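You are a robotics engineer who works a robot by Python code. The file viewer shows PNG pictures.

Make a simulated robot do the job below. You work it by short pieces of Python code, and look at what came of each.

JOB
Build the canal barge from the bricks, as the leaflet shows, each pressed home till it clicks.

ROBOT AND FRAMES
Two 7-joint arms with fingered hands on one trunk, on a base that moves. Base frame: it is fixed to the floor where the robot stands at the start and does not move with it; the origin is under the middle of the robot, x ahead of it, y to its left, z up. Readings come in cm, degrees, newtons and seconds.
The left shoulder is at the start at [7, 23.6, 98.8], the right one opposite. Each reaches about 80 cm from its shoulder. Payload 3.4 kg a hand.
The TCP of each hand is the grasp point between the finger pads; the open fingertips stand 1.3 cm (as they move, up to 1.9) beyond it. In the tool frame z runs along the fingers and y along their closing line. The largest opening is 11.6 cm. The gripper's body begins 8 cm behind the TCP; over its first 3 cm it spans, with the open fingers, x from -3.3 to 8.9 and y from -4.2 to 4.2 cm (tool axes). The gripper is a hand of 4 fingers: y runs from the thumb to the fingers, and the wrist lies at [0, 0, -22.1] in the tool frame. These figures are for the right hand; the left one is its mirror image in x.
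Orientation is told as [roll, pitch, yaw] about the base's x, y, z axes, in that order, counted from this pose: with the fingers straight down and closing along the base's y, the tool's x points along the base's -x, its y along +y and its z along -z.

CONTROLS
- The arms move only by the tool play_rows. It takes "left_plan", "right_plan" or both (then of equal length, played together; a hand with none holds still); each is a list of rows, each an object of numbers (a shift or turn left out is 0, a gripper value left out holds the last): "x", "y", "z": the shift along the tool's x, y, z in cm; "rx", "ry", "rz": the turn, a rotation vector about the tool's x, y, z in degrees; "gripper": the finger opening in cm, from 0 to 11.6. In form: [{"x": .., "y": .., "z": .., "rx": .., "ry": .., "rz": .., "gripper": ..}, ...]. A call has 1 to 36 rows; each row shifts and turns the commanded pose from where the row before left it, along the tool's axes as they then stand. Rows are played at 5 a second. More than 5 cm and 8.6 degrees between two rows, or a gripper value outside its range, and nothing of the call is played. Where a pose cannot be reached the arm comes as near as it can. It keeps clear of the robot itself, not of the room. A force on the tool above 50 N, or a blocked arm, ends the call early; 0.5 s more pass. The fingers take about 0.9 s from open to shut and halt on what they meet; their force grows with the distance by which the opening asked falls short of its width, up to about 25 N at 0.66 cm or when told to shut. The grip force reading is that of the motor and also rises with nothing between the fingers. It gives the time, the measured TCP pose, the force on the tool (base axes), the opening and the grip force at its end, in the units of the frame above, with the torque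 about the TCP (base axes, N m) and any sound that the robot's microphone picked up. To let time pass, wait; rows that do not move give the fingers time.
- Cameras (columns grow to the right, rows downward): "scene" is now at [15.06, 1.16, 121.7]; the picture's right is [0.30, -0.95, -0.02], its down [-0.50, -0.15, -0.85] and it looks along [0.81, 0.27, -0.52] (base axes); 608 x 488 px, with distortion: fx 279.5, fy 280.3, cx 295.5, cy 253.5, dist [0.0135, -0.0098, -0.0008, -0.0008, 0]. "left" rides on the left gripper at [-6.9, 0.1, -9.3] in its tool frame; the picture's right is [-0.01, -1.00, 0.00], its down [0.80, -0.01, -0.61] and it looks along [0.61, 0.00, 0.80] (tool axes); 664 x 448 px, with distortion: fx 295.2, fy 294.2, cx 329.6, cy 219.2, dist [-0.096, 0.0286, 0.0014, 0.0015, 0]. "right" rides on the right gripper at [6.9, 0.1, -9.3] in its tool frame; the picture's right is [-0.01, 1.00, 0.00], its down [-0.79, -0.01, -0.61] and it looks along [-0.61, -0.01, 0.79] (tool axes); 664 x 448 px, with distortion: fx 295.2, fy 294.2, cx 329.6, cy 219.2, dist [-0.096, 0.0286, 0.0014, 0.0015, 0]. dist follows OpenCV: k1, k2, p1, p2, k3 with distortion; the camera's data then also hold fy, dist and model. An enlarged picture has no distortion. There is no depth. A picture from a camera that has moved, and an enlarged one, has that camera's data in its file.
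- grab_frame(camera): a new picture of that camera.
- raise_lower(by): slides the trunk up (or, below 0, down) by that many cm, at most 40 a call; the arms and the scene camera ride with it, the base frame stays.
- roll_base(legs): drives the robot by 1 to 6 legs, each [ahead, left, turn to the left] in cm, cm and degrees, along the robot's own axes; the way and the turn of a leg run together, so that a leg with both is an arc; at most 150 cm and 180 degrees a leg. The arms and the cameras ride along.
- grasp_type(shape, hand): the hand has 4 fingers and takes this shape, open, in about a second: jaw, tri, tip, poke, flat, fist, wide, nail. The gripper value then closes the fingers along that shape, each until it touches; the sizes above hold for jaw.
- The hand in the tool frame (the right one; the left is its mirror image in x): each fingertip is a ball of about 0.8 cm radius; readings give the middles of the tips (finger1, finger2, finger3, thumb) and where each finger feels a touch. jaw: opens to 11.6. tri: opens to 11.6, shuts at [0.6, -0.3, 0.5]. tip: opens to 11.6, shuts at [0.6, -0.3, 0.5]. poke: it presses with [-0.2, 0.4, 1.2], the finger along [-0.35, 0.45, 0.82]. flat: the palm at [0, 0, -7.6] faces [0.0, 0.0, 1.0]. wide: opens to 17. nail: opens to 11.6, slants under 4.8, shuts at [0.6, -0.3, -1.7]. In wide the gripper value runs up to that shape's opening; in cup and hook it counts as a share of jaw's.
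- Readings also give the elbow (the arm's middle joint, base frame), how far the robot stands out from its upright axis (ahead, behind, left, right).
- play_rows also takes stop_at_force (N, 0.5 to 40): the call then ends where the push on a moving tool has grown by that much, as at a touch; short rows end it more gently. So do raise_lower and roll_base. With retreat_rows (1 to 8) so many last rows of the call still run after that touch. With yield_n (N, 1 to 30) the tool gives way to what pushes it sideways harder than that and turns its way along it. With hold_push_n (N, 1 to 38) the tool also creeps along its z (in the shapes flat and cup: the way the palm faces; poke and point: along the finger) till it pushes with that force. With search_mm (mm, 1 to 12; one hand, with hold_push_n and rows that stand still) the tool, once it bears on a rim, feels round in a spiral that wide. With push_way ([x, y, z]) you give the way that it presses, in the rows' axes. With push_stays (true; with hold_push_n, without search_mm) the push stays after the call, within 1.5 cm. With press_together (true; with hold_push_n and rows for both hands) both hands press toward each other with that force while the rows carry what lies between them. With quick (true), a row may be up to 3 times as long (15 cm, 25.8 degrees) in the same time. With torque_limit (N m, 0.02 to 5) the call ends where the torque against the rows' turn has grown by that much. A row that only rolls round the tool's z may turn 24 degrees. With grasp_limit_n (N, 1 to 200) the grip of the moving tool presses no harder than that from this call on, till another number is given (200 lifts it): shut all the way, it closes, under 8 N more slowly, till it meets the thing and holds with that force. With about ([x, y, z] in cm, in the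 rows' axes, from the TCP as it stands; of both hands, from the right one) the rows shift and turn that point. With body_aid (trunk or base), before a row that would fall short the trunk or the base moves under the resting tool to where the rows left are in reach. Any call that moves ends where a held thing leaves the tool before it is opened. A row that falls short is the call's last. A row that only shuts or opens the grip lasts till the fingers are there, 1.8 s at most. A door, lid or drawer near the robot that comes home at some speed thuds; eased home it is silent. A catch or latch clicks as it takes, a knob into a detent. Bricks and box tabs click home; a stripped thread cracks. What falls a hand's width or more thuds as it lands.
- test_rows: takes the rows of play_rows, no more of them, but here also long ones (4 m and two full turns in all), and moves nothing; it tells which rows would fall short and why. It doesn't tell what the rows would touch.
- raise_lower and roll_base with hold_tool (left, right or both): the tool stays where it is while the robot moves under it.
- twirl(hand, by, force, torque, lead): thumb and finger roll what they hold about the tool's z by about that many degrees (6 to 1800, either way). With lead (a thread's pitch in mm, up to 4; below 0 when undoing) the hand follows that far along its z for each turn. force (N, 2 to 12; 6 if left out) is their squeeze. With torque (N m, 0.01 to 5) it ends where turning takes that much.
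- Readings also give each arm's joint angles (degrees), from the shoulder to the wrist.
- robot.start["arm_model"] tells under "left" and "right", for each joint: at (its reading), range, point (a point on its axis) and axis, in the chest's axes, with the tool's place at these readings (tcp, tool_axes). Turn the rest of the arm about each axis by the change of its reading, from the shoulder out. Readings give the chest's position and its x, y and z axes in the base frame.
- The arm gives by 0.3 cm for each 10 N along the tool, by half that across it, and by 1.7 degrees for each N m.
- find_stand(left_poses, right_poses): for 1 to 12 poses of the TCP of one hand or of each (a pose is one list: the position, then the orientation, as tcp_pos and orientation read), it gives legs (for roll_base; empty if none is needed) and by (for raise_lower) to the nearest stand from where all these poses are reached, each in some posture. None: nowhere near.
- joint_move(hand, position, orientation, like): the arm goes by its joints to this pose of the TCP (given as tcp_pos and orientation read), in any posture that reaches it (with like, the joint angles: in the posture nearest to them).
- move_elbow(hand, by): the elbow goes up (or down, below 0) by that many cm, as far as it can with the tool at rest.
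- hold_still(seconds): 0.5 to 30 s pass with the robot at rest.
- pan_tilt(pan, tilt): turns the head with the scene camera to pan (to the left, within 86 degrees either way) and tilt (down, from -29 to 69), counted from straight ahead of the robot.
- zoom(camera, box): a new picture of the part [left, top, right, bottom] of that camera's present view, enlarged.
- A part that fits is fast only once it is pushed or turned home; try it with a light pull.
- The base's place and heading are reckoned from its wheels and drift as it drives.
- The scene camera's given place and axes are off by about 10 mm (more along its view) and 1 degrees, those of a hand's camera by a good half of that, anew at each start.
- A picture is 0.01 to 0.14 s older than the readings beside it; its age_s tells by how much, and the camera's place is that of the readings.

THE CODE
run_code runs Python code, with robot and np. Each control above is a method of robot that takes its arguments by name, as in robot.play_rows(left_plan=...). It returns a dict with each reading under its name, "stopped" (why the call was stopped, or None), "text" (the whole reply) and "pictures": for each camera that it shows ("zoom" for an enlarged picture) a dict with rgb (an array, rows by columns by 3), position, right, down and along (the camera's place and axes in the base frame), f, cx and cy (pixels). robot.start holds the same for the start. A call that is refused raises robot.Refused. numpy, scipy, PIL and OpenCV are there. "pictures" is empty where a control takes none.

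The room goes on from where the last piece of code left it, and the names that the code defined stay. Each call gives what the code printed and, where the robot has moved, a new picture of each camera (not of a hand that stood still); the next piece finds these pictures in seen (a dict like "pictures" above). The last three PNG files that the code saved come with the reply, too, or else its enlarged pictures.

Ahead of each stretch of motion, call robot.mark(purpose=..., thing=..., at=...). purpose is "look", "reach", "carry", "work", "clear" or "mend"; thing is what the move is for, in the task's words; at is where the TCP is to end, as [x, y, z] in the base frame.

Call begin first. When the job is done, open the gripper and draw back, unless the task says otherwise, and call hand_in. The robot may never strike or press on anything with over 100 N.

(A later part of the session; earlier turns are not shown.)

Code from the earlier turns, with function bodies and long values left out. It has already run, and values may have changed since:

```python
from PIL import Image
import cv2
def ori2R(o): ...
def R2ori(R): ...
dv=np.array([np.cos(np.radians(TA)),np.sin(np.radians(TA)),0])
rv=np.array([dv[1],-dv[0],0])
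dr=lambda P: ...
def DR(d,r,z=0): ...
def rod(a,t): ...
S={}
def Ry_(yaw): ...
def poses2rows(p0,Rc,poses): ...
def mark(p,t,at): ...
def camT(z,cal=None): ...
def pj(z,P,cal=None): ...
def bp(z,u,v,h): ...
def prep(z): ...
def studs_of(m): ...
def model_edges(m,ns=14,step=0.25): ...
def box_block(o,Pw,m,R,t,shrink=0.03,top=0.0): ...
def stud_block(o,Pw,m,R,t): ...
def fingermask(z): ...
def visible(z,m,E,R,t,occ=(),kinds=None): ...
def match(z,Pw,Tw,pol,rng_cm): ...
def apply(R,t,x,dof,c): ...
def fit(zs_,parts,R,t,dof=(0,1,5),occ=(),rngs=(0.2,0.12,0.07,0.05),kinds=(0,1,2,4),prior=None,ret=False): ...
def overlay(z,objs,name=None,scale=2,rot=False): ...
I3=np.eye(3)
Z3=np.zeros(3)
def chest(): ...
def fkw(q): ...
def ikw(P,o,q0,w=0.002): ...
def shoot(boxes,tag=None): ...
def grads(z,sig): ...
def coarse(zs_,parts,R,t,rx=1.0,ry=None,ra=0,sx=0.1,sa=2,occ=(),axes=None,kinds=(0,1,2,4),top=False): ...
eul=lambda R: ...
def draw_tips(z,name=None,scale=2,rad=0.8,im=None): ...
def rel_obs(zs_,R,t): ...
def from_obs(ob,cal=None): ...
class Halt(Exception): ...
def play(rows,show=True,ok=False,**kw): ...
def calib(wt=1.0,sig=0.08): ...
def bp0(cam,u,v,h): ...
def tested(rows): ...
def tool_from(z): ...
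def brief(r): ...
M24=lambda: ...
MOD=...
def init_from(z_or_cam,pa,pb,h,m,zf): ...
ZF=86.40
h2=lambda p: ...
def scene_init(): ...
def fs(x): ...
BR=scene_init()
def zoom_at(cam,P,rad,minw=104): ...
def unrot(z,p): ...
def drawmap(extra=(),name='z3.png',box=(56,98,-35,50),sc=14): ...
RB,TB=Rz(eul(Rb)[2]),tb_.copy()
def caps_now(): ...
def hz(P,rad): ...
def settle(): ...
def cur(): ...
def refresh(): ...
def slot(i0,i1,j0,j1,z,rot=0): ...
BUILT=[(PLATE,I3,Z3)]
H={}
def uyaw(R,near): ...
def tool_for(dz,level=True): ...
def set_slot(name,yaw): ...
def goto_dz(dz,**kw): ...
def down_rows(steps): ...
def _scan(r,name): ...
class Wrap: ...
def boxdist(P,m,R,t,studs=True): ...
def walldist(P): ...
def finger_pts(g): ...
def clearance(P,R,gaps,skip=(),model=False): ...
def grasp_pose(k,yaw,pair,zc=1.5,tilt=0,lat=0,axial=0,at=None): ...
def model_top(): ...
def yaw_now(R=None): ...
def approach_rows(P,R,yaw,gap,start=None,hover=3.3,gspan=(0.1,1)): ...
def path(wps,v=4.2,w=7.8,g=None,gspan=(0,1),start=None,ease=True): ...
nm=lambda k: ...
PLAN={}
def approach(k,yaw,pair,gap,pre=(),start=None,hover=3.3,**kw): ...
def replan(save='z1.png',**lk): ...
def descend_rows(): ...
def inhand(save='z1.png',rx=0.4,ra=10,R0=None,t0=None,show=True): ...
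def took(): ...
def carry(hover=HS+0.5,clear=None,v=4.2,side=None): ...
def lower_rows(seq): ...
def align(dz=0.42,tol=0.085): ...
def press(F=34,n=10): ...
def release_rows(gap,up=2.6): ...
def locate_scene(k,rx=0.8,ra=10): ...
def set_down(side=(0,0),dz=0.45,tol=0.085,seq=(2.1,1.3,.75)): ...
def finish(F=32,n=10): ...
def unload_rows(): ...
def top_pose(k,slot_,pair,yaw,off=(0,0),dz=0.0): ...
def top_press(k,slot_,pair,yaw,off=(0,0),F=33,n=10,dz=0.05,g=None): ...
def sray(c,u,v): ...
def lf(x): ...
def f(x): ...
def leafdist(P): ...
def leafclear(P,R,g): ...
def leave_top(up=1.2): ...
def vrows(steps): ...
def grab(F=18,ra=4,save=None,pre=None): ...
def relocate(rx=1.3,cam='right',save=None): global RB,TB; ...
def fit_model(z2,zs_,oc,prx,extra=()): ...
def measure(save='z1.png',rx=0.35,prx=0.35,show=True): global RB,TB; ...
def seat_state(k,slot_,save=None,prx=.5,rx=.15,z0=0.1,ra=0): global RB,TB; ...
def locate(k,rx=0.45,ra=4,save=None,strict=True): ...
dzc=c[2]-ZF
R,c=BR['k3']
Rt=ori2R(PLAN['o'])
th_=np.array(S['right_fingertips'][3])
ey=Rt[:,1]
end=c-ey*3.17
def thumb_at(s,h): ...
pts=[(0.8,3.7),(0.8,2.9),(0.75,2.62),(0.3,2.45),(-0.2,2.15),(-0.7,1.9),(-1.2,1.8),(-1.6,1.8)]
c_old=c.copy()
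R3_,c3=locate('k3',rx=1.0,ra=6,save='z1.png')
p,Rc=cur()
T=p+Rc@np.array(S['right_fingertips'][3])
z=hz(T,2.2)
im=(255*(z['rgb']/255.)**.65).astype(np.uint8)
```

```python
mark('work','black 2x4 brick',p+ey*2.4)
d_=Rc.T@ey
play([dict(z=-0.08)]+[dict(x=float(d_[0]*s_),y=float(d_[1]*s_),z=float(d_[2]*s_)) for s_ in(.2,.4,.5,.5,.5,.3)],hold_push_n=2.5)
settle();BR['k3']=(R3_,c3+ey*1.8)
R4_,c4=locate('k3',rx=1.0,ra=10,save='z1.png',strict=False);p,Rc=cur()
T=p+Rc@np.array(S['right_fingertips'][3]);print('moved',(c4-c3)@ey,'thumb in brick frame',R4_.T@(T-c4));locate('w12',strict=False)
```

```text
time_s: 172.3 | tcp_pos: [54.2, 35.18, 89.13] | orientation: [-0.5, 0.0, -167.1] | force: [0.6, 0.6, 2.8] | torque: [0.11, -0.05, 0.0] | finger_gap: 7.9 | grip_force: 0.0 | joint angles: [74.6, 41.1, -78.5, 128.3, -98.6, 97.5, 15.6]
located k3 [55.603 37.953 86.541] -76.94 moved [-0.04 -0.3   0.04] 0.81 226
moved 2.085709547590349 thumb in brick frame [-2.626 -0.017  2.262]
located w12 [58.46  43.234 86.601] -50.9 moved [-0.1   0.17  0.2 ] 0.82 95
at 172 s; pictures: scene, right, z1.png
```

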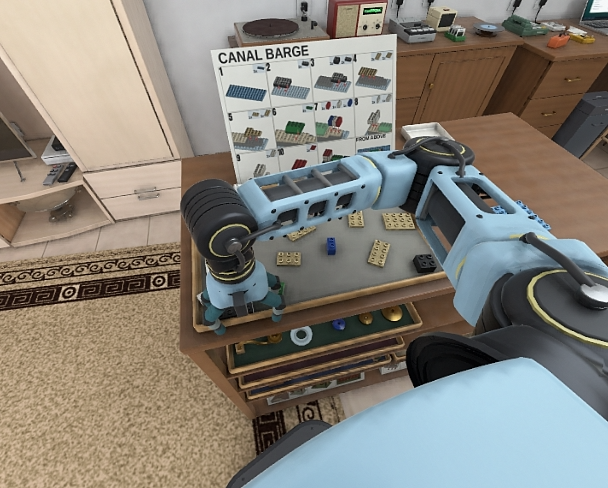

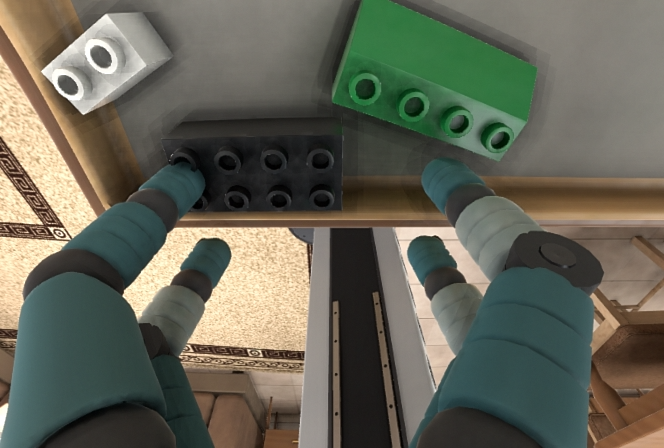

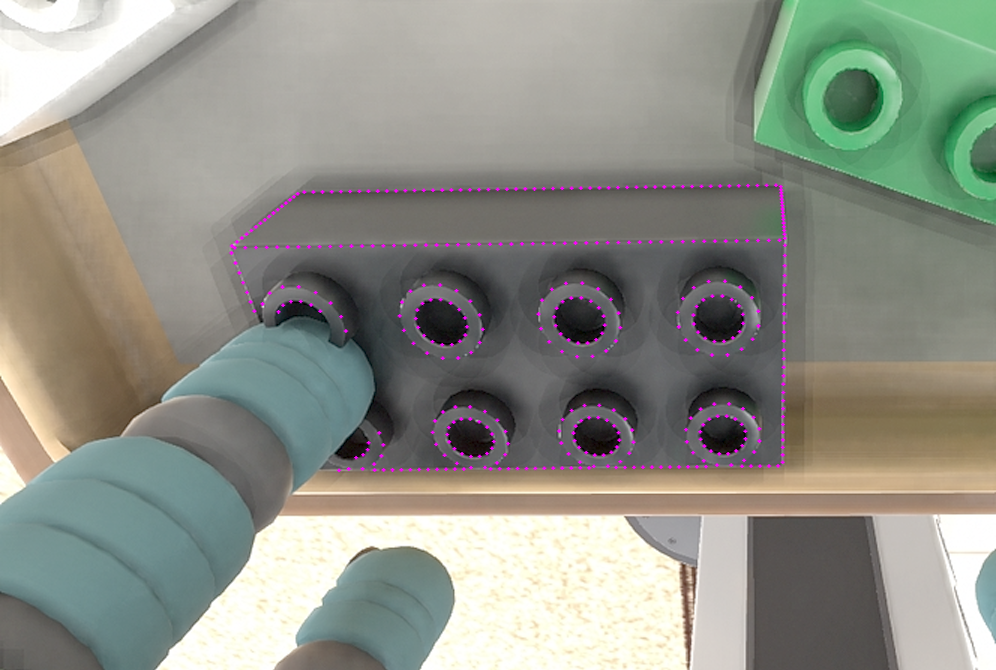

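```python
y=eul(BR['k3'][0])[2]+270;PLAN.update(kw=dict(zc=1.62),gap=7.2)
P,Rt=grasp_pose('k3',y,1,zc=1.62);PLAN['P'],PLAN['o']=P,uyaw(Rt,y);print(clearance(P,Rt,[7.2]))
p,Rc=cur();mark('reach','black 2x4 brick',P);zt=p[2]+.9
poses=[(np.r_[p[:2],p[2]+.55],Rt,None),(np.r_[(p*.6+P*.4)[:2],zt],Rt,7.2),(np.r_[P[:2],zt-.1],Rt,None),(P+[0,0,.5],Rt,None),(P,Rt,None)]
play(poses2rows(p,Rc,poses)+[dict(gripper=5.6),dict(gripper=0)]+vrows([.12,.18,0]),grasp_limit_n=12);took()
if S['right_grip_force']<8: play([dict(gripper=0),dict()],grasp_limit_n=12)
inhand(save='z1.png',ra=4)
```

```text
{'k3': 0.43, 'wall': 0.48, 'g2': 1.32, 'w12': 1.96}
time_s: 175.6 | tcp_pos: [53.81, 37.42, 88.75] | orientation: [0.1, -0.2, -166.7] | force: [-0.3, 0.3, -0.1] | torque: [-0.04, 0.01, 0.0] | finger_gap: 4.24 | grip_force: 11.8 | joint angles: [74.9, 35.9, -79.5, 123.9, -99.2, 97.9, 15.9]
     {'right_touch': [[1.95, 3.35, 0.55], None, None, [1.9, -3.14, 0.45]]}
in hand [1.97 0.1  2.06] world [55.86 37.74 86.71] [  0.18   0.24 -77.01] fit 0.82 237 tips [[1.89, 3.5, 0.47], [-1.85, 1.12, -0.01], [-1.95, -1.26, 0.03], [1.93, -3.34, 0.36]]
at 176 s; pictures: scene, right, z1.png
```

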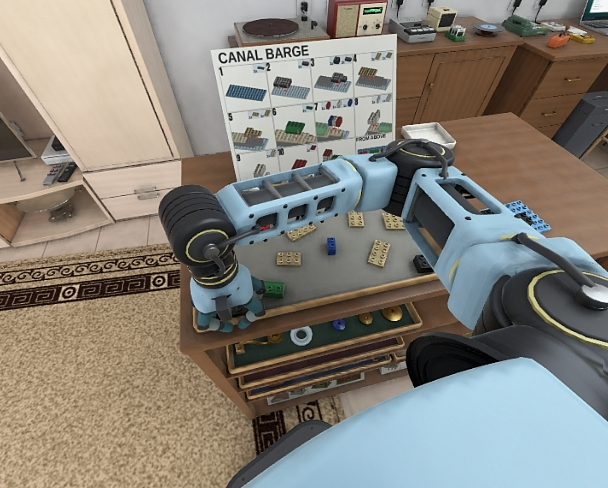

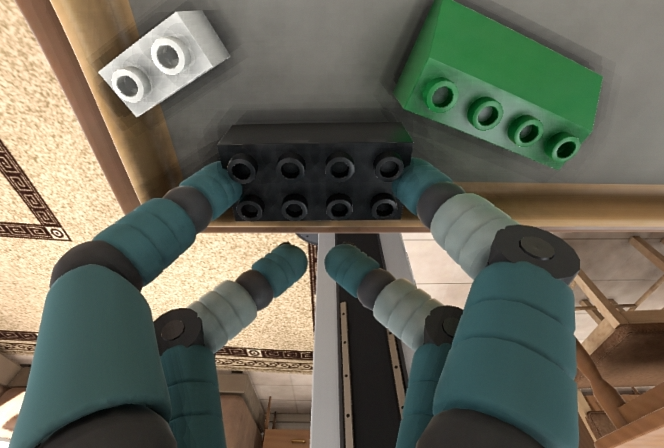

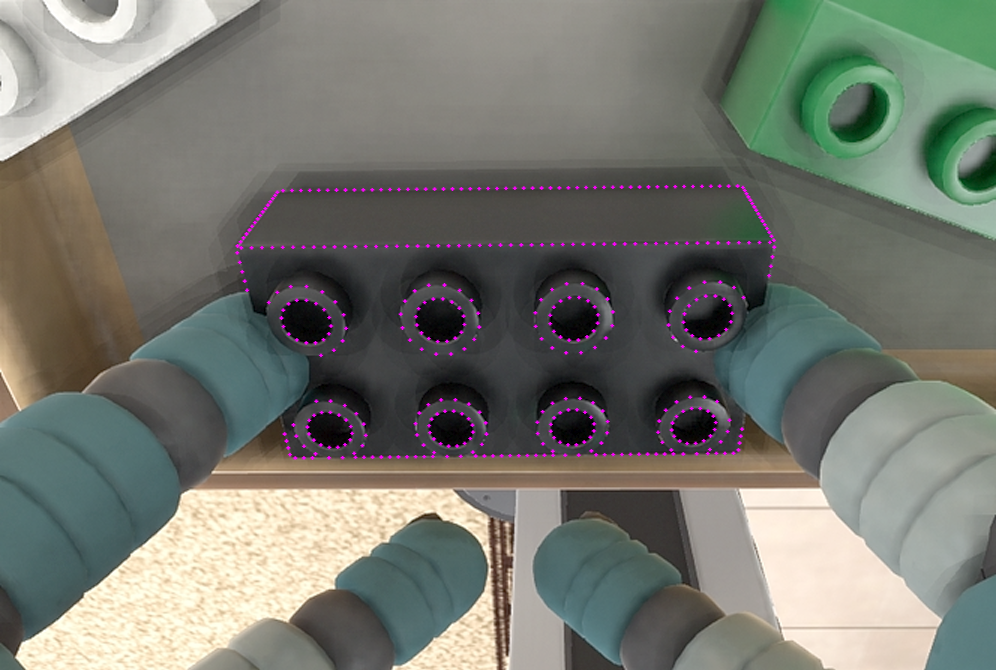

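```python
set_slot('E',13);print(H['yaw'])
carry(hover=2.55,side=(.25,.25,0))
inhand(save=None,ra=2);relocate(.9);measure()
```

```text
14.809339790550808
time_s: 182.2 | tcp_pos: [79.8, -20.82, 91.41] | orientation: [0.2, -0.8, 14.8] | force: [0.7, -0.5, -0.1] | torque: [0.01, 0.04, 0.02] | finger_gap: 4.24 | grip_force: 12.2 | joint angles: [66.1, 108.5, -74.7, 72.2, -80.2, 84.4, 72.4]
     {'right_touch': [[1.88, 3.33, 0.44], None, None, [1.79, -3.06, 0.44]]}
in hand [1.96 0.11 2.06] world [ 77.91 -21.16  89.36] [ -0.48  -0.32 104.91] fit 0.88 244 tips [[1.89, 3.5, 0.47], [-1.85, 1.12, -0.01], [-1.95, -1.26, 0.03], [1.93, -3.34, 0.36]]
plate by right [ 75.46 -18.21  85.96] [  0.03   0.09 -74.09] moved [-0.11  0.13 -0.05] 0.7 0.74 855
in hand [1.97 0.1  2.06] fit 0.84 234 | plate [ 75.46 -18.2   85.96] [  0.05   0.09 -74.09] fit 0.73 1198
  brick vs slot: shift [ 0.32  -0.06   2.768] turn [ 0.32  0.14 -1.07]
at 182 s; pictures: scene, right, z1.png
```

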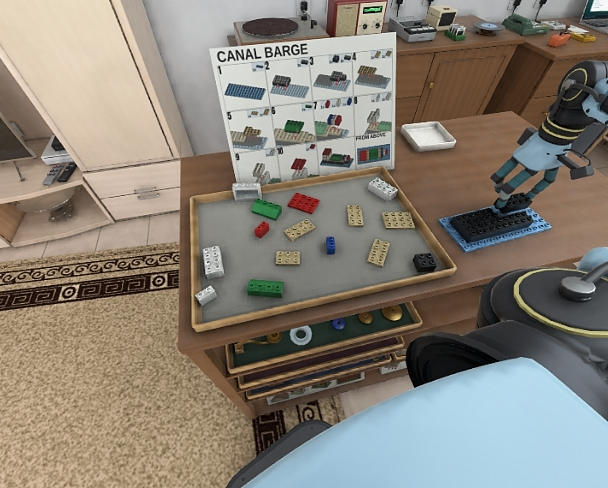

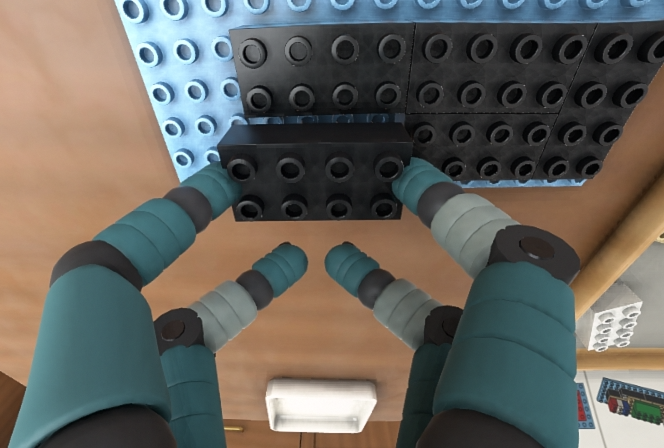

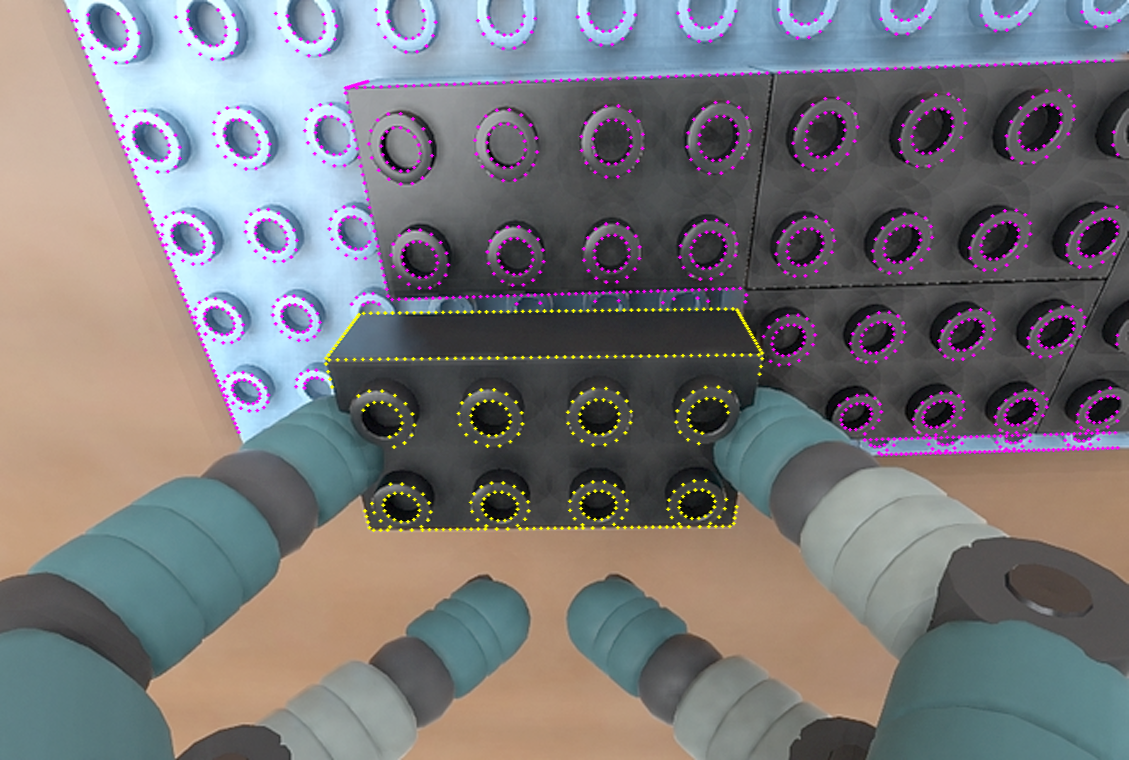

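```python
seq=[(2.3,(.25,.25)),(1.75,(.2,.2)),(1.55,(.08,.08))]+[(h,(.04,.04)) for h in(1.35,1.15,1.0,.85,.7,.55,.42)]
play(lower_rows(seq),stop_at_force=2.5,ok=True)
measure(rx=.15,prx=.3);p,R=cur();print('tips in plate frame',[(RB.T@(p+R@np.array(t_)-TB)).round(2) for t_ in S['right_fingertips']])
```

```text
stopped: stopped in row 7 (right hand): the force on the tool changed by as much as was asked; the commanded pose now lies on the row's line, as far along as the tool got | time_s: 184.2 | tcp_pos: [79.98, -20.61, 89.85] | orientation: [0.1, -0.2, 15.9] | force: [0.4, 0.6, -0.5] | torque: [-0.01, 0.0, 0.01] | finger_gap: 4.24 | grip_force: 11.8 | joint angles: [65.1, 107.4, -76.3, 72.0, -79.8, 82.5, 71.9]
     {'right_touch': [[1.94, 3.23, 0.46], None, None, [1.94, -3.11, 0.44]]}
in hand [1.97 0.1  2.06] fit 0.88 243 | plate [ 75.46 -18.17  85.87] [ -0.01  -0.04 -73.97] fit 0.73 1084
  brick vs slot: shift [0.314 0.019 1.237] turn [-0.4   0.02 -0.2 ]
tips in plate frame [array([0.12, 1.7 , 3.47]), array([2.51, 5.44, 3.95]), array([4.89, 5.53, 3.91]), array([6.96, 1.65, 3.57])]
at 184 s; pictures: scene, right, z1.png
```

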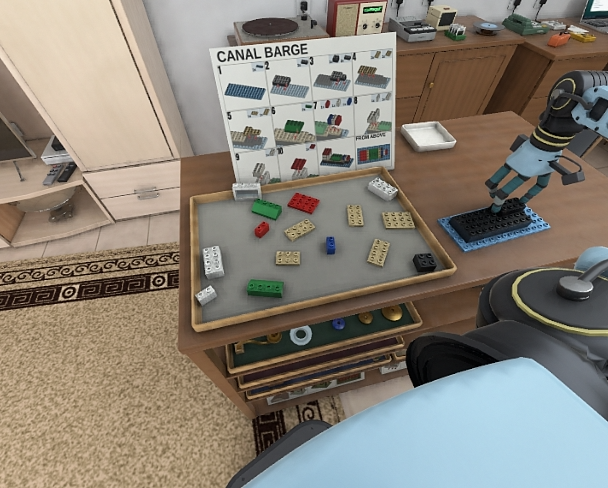

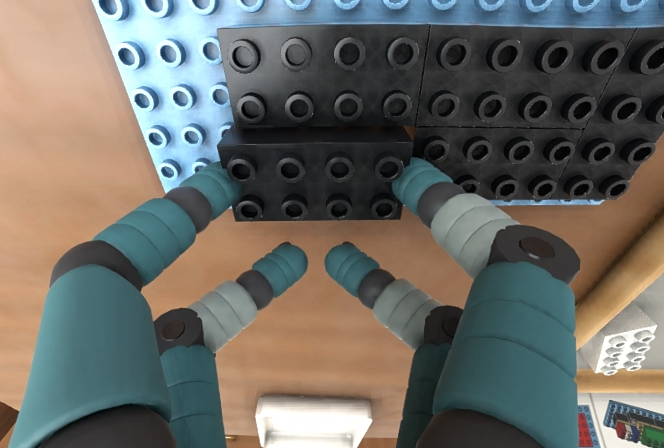

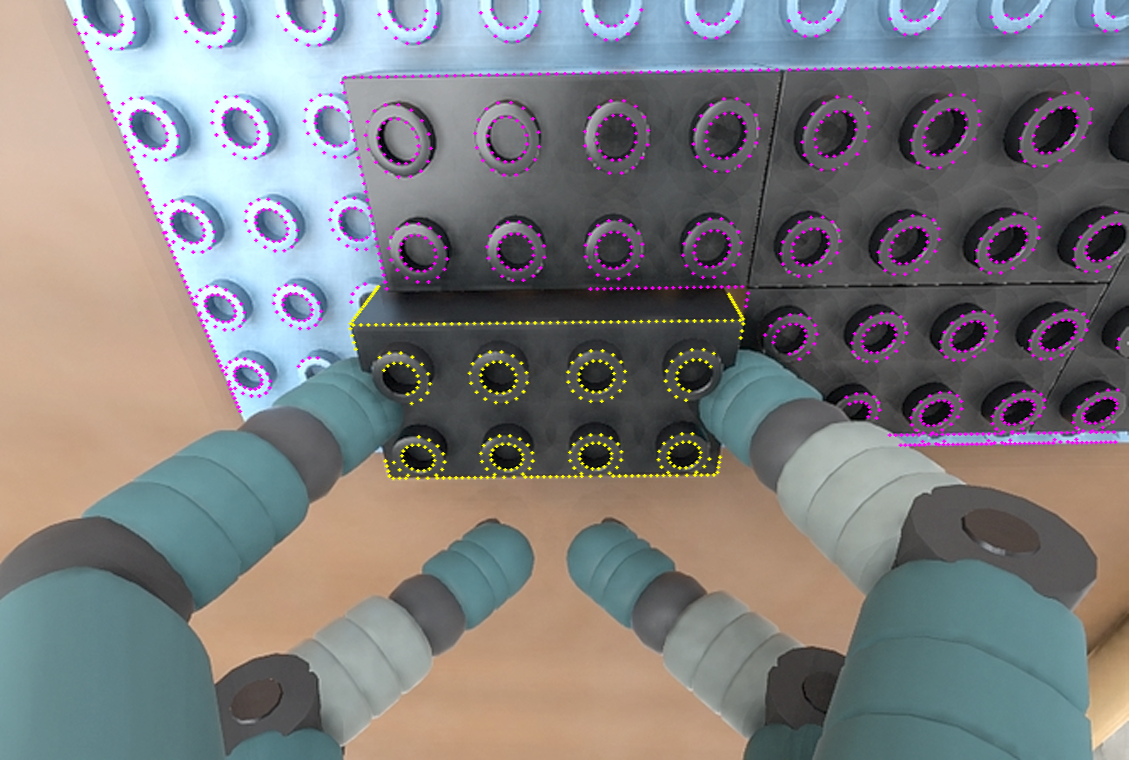

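```python
play(lower_rows([(1.5,(.2,.04)),(1.5,(.03,.03))]),show=False)
e,er=measure(None,rx=.15,prx=.3)
if np.abs(e[:2]-.03).max()>.08:
    play(lower_rows([(1.5,(.03,.03))]),show=False);e,er=measure(None,rx=.15,prx=.3)
play([dict(gripper=4.8)]);print(S['right_fingertips'])
measure(rx=.3,prx=.3)
```

```text
in hand [1.96 0.1  2.06] fit 0.87 244 | plate [ 75.47 -18.03  86.04] [ -0.11   0.05 -73.88] fit 0.75 1112
  brick vs slot: shift [ 0.142 -0.001  1.462] turn [ 0.1  -0.22 -0.25]
in hand [1.97 0.1  2.06] fit 0.89 251 | plate [ 75.36 -17.85  86.04] [  0.07   0.11 -73.69] fit 0.74 1080
  brick vs slot: shift [0.124 0.004 1.463] turn [-0.03  0.19  0.03]
time_s: 186.3 | tcp_pos: [79.77, -20.21, 90.12] | orientation: [0.4, -0.6, 16.4] | force: [-0.4, -0.1, 0.0] | torque: [-0.02, -0.03, 0.01] | finger_gap: 4.74 | grip_force: 0.1 | joint angles: [65.2, 108.3, -76.2, 73.6, -79.3, 82.3, 72.0]
     {'right_mean force': [-0.03, -0.15, 0.28], 'right_touch': [[1.9, 3.7, 0.88], None, None, [1.91, -3.06, 0.42]]}
[[1.89, 3.74, 0.5], [-1.93, 1.39, 0.08], [-1.89, -1.5, -0.04], [1.97, -3.52, 0.4]]
in hand [1.96 0.09 2.1 ] fit 0.87 248 | plate [ 75.28 -17.61  86.04] [  0.02   0.07 -73.51] fit 0.75 1083
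  brick vs slot: shift [0.377 0.016 1.443] turn [ 0.13  0.38 -0.14]
at 186 s; pictures: scene, right, z1.png
```

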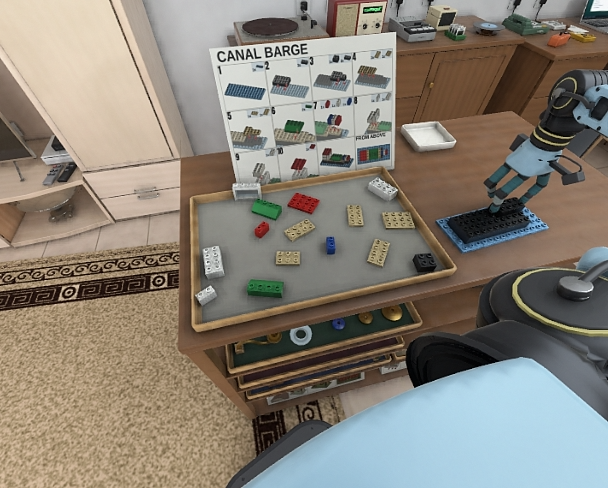

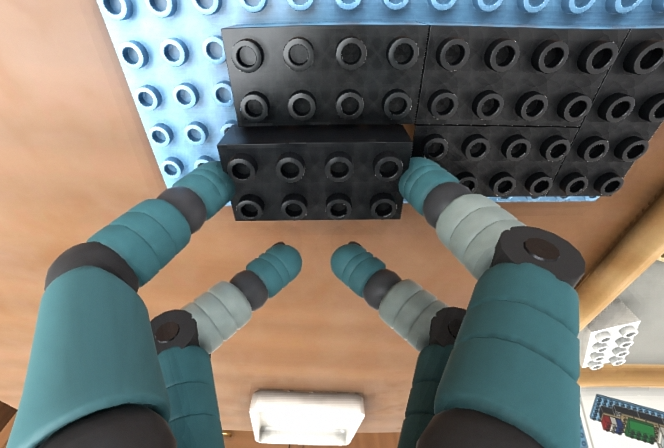

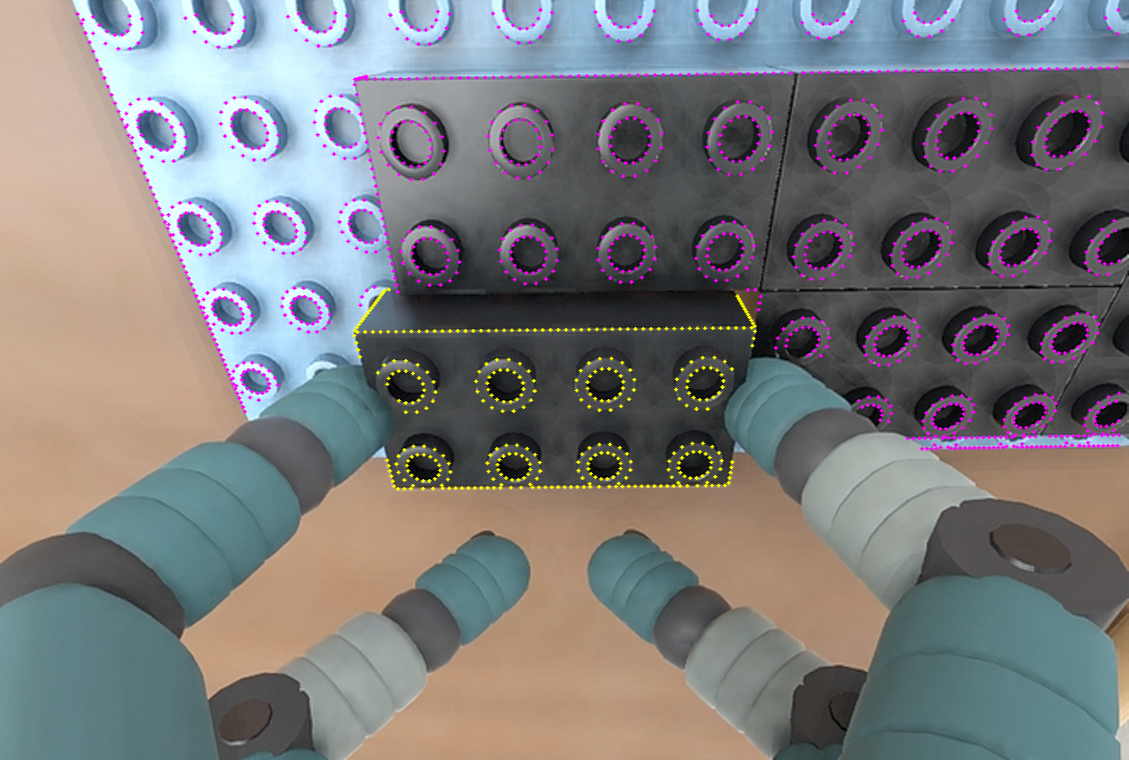

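```python
play(lower_rows([(1.7,(.3,.03)),(1.7,(.03,.03))]))
e,er=measure(rx=.3,prx=.3);print(S['right_fingertips'])
```

```text
time_s: 187.1 | tcp_pos: [79.77, -19.79, 90.4] | orientation: [-0.1, -0.4, 16.5] | force: [0.0, 1.2, -0.3] | torque: [0.03, -0.02, -0.04] | finger_gap: 4.73 | grip_force: 0.1 | joint angles: [65.0, 108.5, -75.5, 74.7, -80.0, 82.6, 73.1]
in hand [1.97 0.12 2.09] fit 0.86 246 | plate [ 75.39 -17.65  86.01] [  0.02   0.04 -73.64] fit 0.74 1106
  brick vs slot: shift [0.027 0.072 1.695] turn [-0.42 -0.07 -0.1 ]
[[1.88, 3.74, 0.54], [-1.93, 1.39, 0.08], [-1.89, -1.5, -0.04], [1.97, -3.52, 0.4]]
at 187 s; pictures: scene, right, z1.png
```

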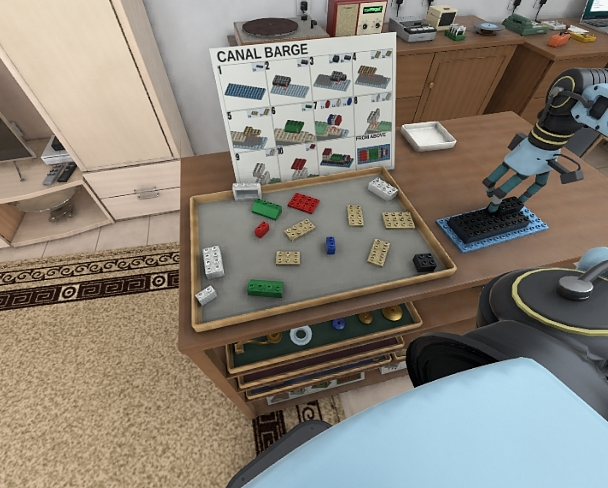

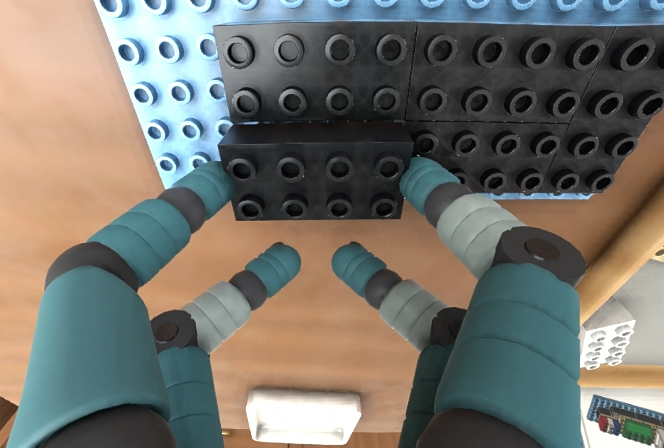

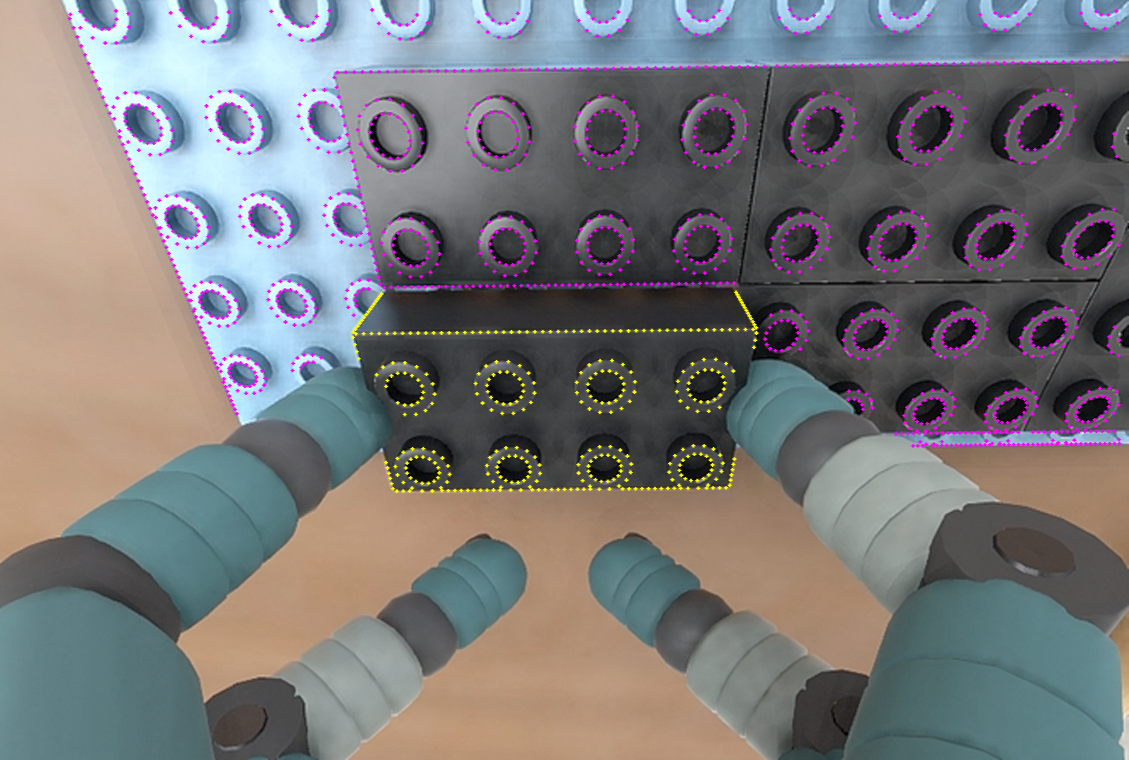

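```python
rows=lower_rows([(1.68,(.02,.02))])
play(rows+[dict(gripper=5.2),dict(gripper=5.7),dict(gripper=6.2),dict(gripper=6.8)],ok=True);print(S['right_fingertips'])
seat_state('k3',H['slot'],'z1.png',prx=.5,rx=.5,z0=.35,ra=4.5)
```

```text
time_s: 189.0 | tcp_pos: [79.66, -19.73, 90.47] | orientation: [-0.2, -0.8, 16.4] | force: [-0.5, 0.7, 0.7] | torque: [0.02, -0.01, 0.03] | finger_gap: 6.68 | grip_force: 0.0 | joint angles: [65.1, 109.0, -75.8, 75.4, -79.9, 82.1, 73.2]
     {'right_mean force': [0.24, -0.16, 0.01]}
[[1.91, 4.23, 0.52], [-1.89, 4.11, 0.59], [-1.89, -4.23, 0.52], [1.93, -4.19, 0.45]]
plate [ 75.29 -17.63  86.03] [ -0.09   0.14 -73.64] 0.73 1144 | brick vs slot [-0.011 -0.025  0.357] [-0.84 -0.25  0.12] 0.85 262
at 189 s; pictures: scene, right, z1.png
```

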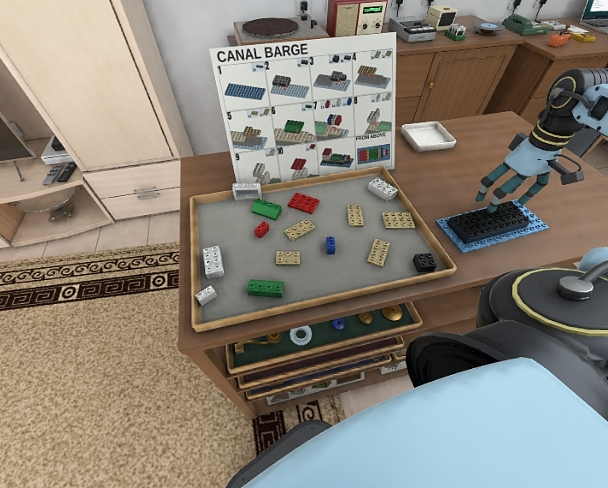

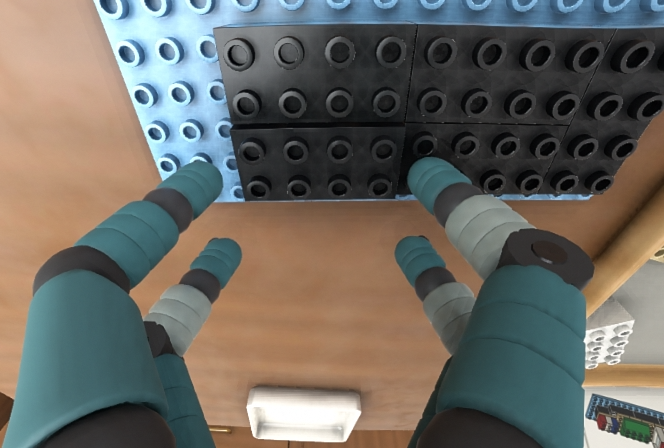

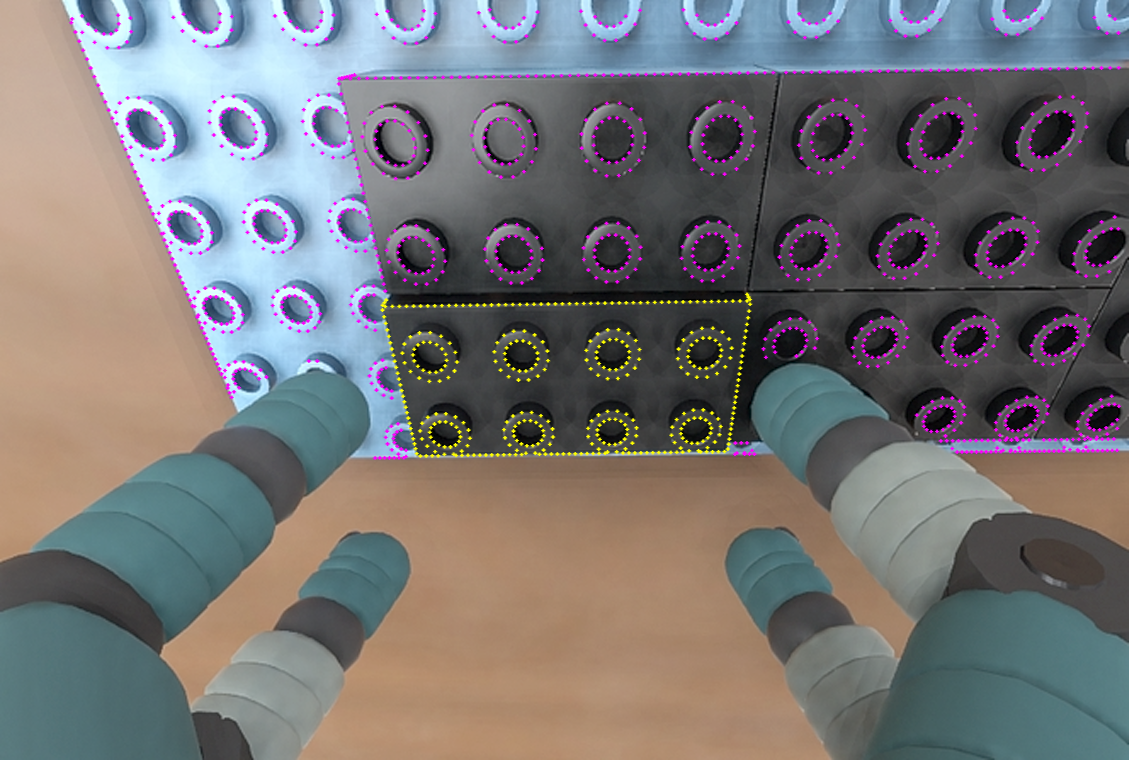

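```python
mark('work','black 2x4 brick',top_pose('k3',H['slot'],1,13)[0])
P,Rt=top_pose('k3',H['slot'],1,13,(0,-.15),dz=0.85);p,R=cur()
play(poses2rows(p,R,[(P,Rt,None)])+[dict(gripper=1.7)],show=False)
top_press('k3',H['slot'],1,13,off=(0,-.15),dz=0.35,F=32,n=11)
seat_state('k3',H['slot'],'z1.png',z0=0)
```

```text
time_s: 194.8 | tcp_pos: [79.23, -19.62, 89.59] | orientation: [-1.0, 0.6, 16.3] | force: [5.4, -0.1, 36.6] | torque: [-0.4, 0.59, -0.02] | finger_gap: 1.87 | grip_force: 7.2 | joint angles: [63.3, 107.6, -77.5, 74.4, -79.6, 80.0, 73.5]
     {'right_mean force': [2.42, -0.5, 21.87], 'right_touch': [[1.81, 0.98, 0.81], None, None, [1.9, -1.44, 0.99]], 'heard': 'click'}
   tips [[1.92, 1.12, 0.16], [-1.9, 0.66, 0.08], [-1.9, -0.6, 0.13], [1.87, -1.47, 0.17]] HEARD click
plate [ 75.3  -17.64  85.9 ] [ -0.03   0.05 -73.68] 0.73 1332 | brick vs slot [-0.028 -0.019  0.008] [-0.33  0.72  0.27] 0.82 115
at 195 s; pictures: scene, right, left, z1.png
```

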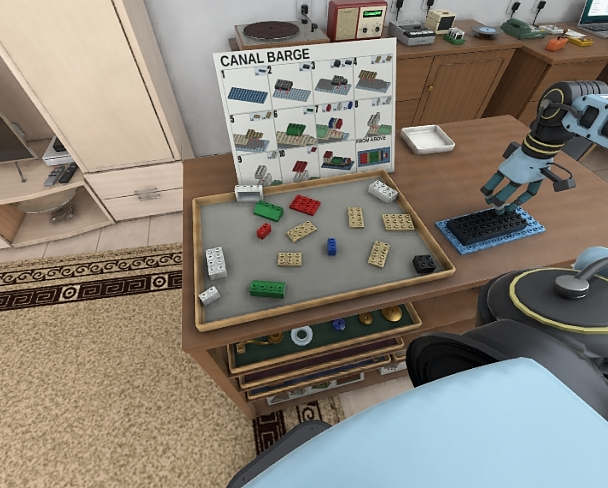

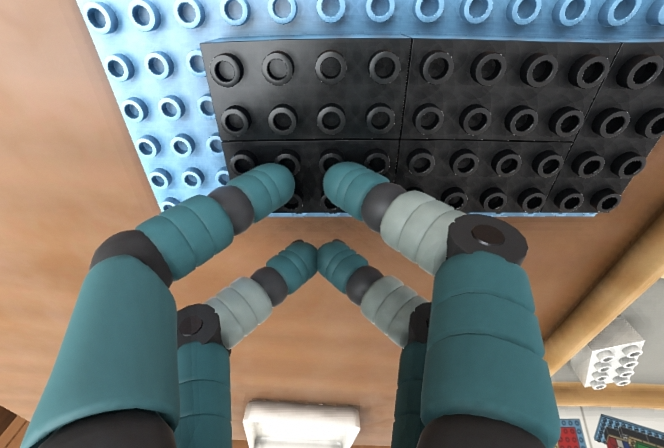

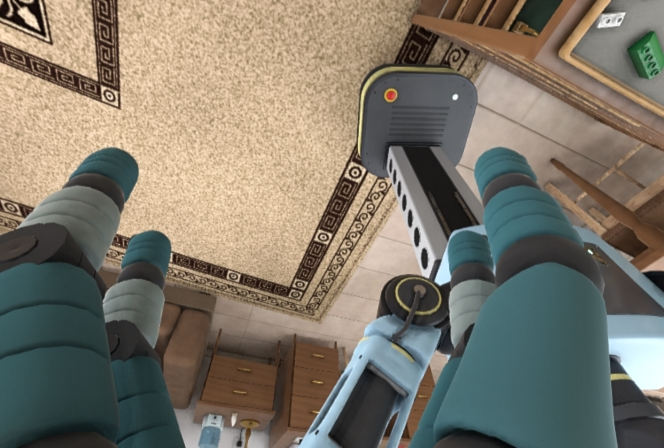

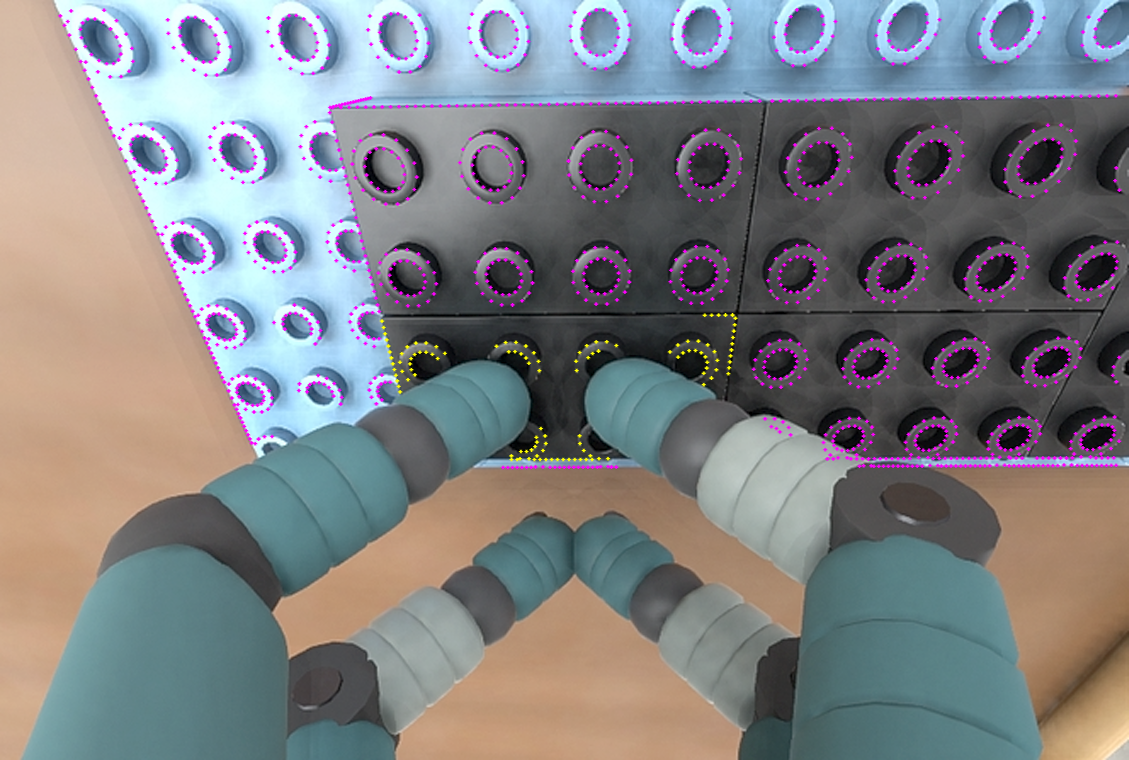

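```python
def yaw_now(R=None):
    o=R2ori(cur()[1] if R is None else R);c_=140-S['right_joint angles'][6];o[2]=c_+(o[2]-c_+180)%360-180;return o
def leave_top(up=1.4,g=2.4):
    mark('clear','barge',cur()[0]+[0,0,up]);u=max(0,S['right_contact_force'][2])*0.036
    rows=down_rows([-u*.6,-u*.4-.1,-up*.35,-up*.65])
    if S['right_grip_force']>1: rows[1]['gripper']=g
    play(rows)
BUILT.append((MOD['k3'],)+H['slot']);H.clear()
print(clearance(*grasp_pose('k22',4.1,1,zc=1.45),[4.0,2.4],skip=['k22']))
leave_top();approach('k22',4.1,1,4.0,zc=1.45);replan()
```

```text
{'wall': 0.17, 'k22': 0.43, 'tc': 2.36, 't34': 5.13}
time_s: 196.2 | tcp_pos: [79.36, -19.96, 90.85] | orientation: [-0.1, 0.1, 16.3] | force: [0.6, 0.1, 0.6] | torque: [0.0, 0.03, 0.02] | finger_gap: 2.43 | grip_force: 0.0 | joint angles: [63.2, 109.2, -75.2, 75.5, -79.2, 81.9, 73.4]
time_s: 199.3 | tcp_pos: [66.8, 1.16, 91.39] | orientation: [-0.2, -0.1, 4.0] | force: [1.0, -0.3, 0.7] | torque: [0.01, 0.03, 0.02] | finger_gap: 3.97 | grip_force: 0.2 | joint angles: [63.6, 122.1, -70.9, 132.6, -82.5, 78.1, 131.0]
located k22 [64.623  1.138 86.439] -85.74 moved [-0.22  0.2   0.04] 0.91 160
clearance {'wall': 0.37, 'k22': 0.43, 'tc': 2.28, 't34': 5.39}
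at 199 s; pictures: scene, right, left, z1.png
```

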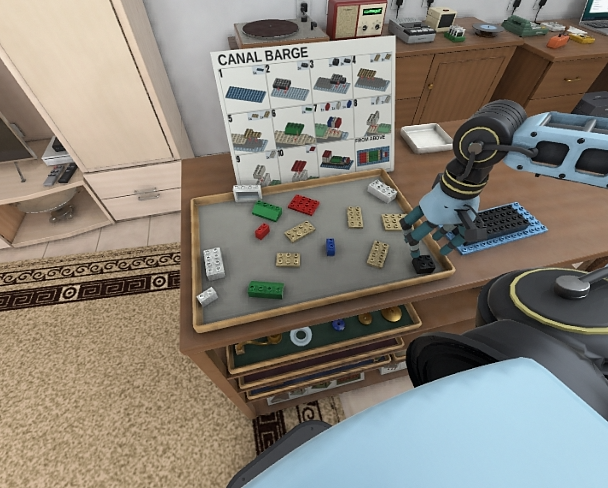

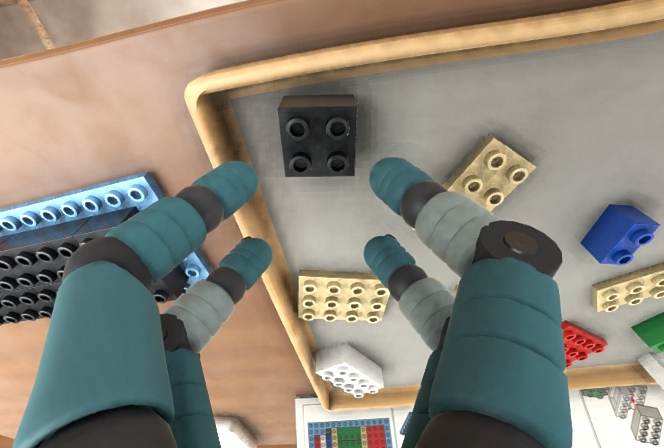

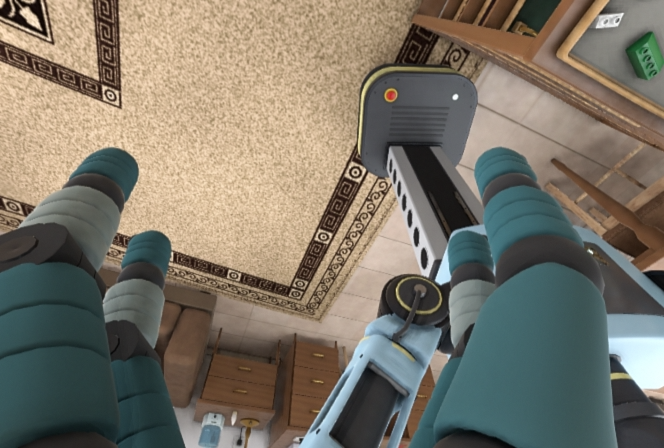

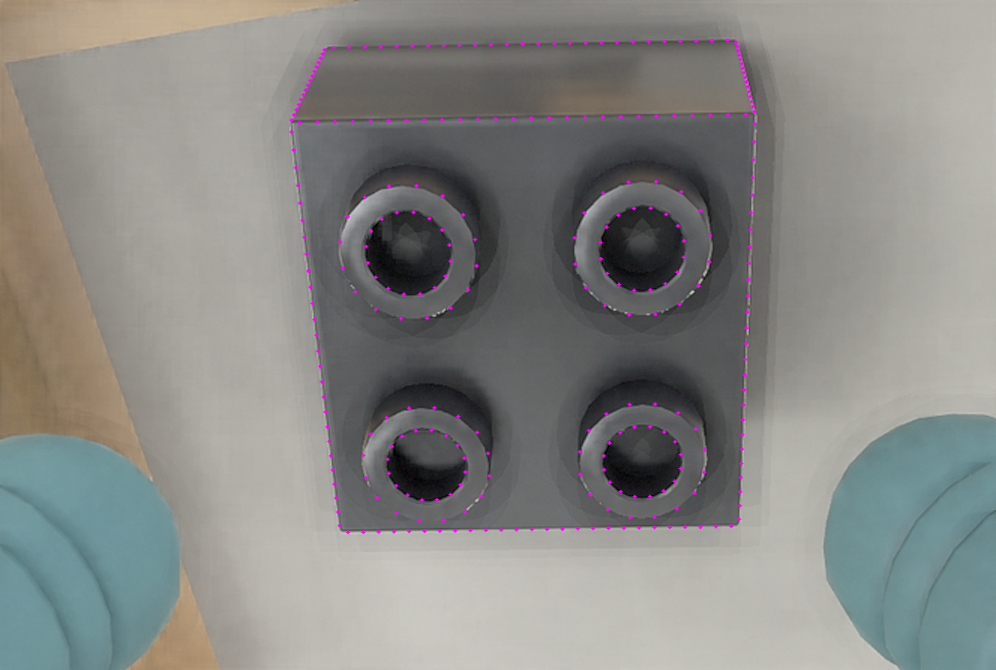

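```python
grab(pre=2.4,save='z1.png')
set_slot('F',-74);print(H['yaw'],tool_for(0),S['right_joints'] if 'right_joints' in S else [k for k in S])
```

```text
time_s: 202.1 | tcp_pos: [66.44, 1.14, 88.7] | orientation: [-0.3, -0.1, 4.5] | force: [-0.4, 0.1, 0.5] | torque: [0.0, -0.01, -0.01] | finger_gap: 2.47 | grip_force: 17.6 | joint angles: [61.3, 121.5, -74.9, 133.2, -86.0, 73.0, 131.6]
     {'right_touch': [[1.88, 1.58, 0.39], None, None, [1.81, -1.57, 0.38]]}
in hand [1.95 0.   1.87] world [64.51  1.08 86.93] [ -0.17  -0.48 -85.42] fit 0.92 145 tips [[1.93, 2.11, 0.45], [-1.88, 0.53, -0.08], [-1.89, -0.63, -0.12], [1.74, -2.14, 0.37]]
-73.85447304494727 (array([ 78.074, -27.188,  88.415]), array([  0.343,  -0.14 , -73.854])) ['stopped', 'text', 'time_s', 'left_tcp_pos', 'left_orientation', 'left_contact_force', 'left_wrist_torque', 'left_finger_gap', 'left_grip_force', 'left_shape', 'left_fingertips', 'left_joint angles', 'left_elbow', 'right_tcp_pos', 'right_orientation', 'right_contact_force', 'right_wrist_torque', 'right_finger_gap', 'right_grip_force', 'right_shape', 'right_fingertips', 'right_touch', 'right_joint angles', 'right_elbow', "right joints allow a turn about the tool's z of", 'trunk travel left (down, up)', 'robot x, y, heading', 'stands out', 'chest position', 'chest axes', 'head pan, tilt', 'pictures', 'camnow', '_pose']
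at 202 s; pictures: scene, right, z1.png
```

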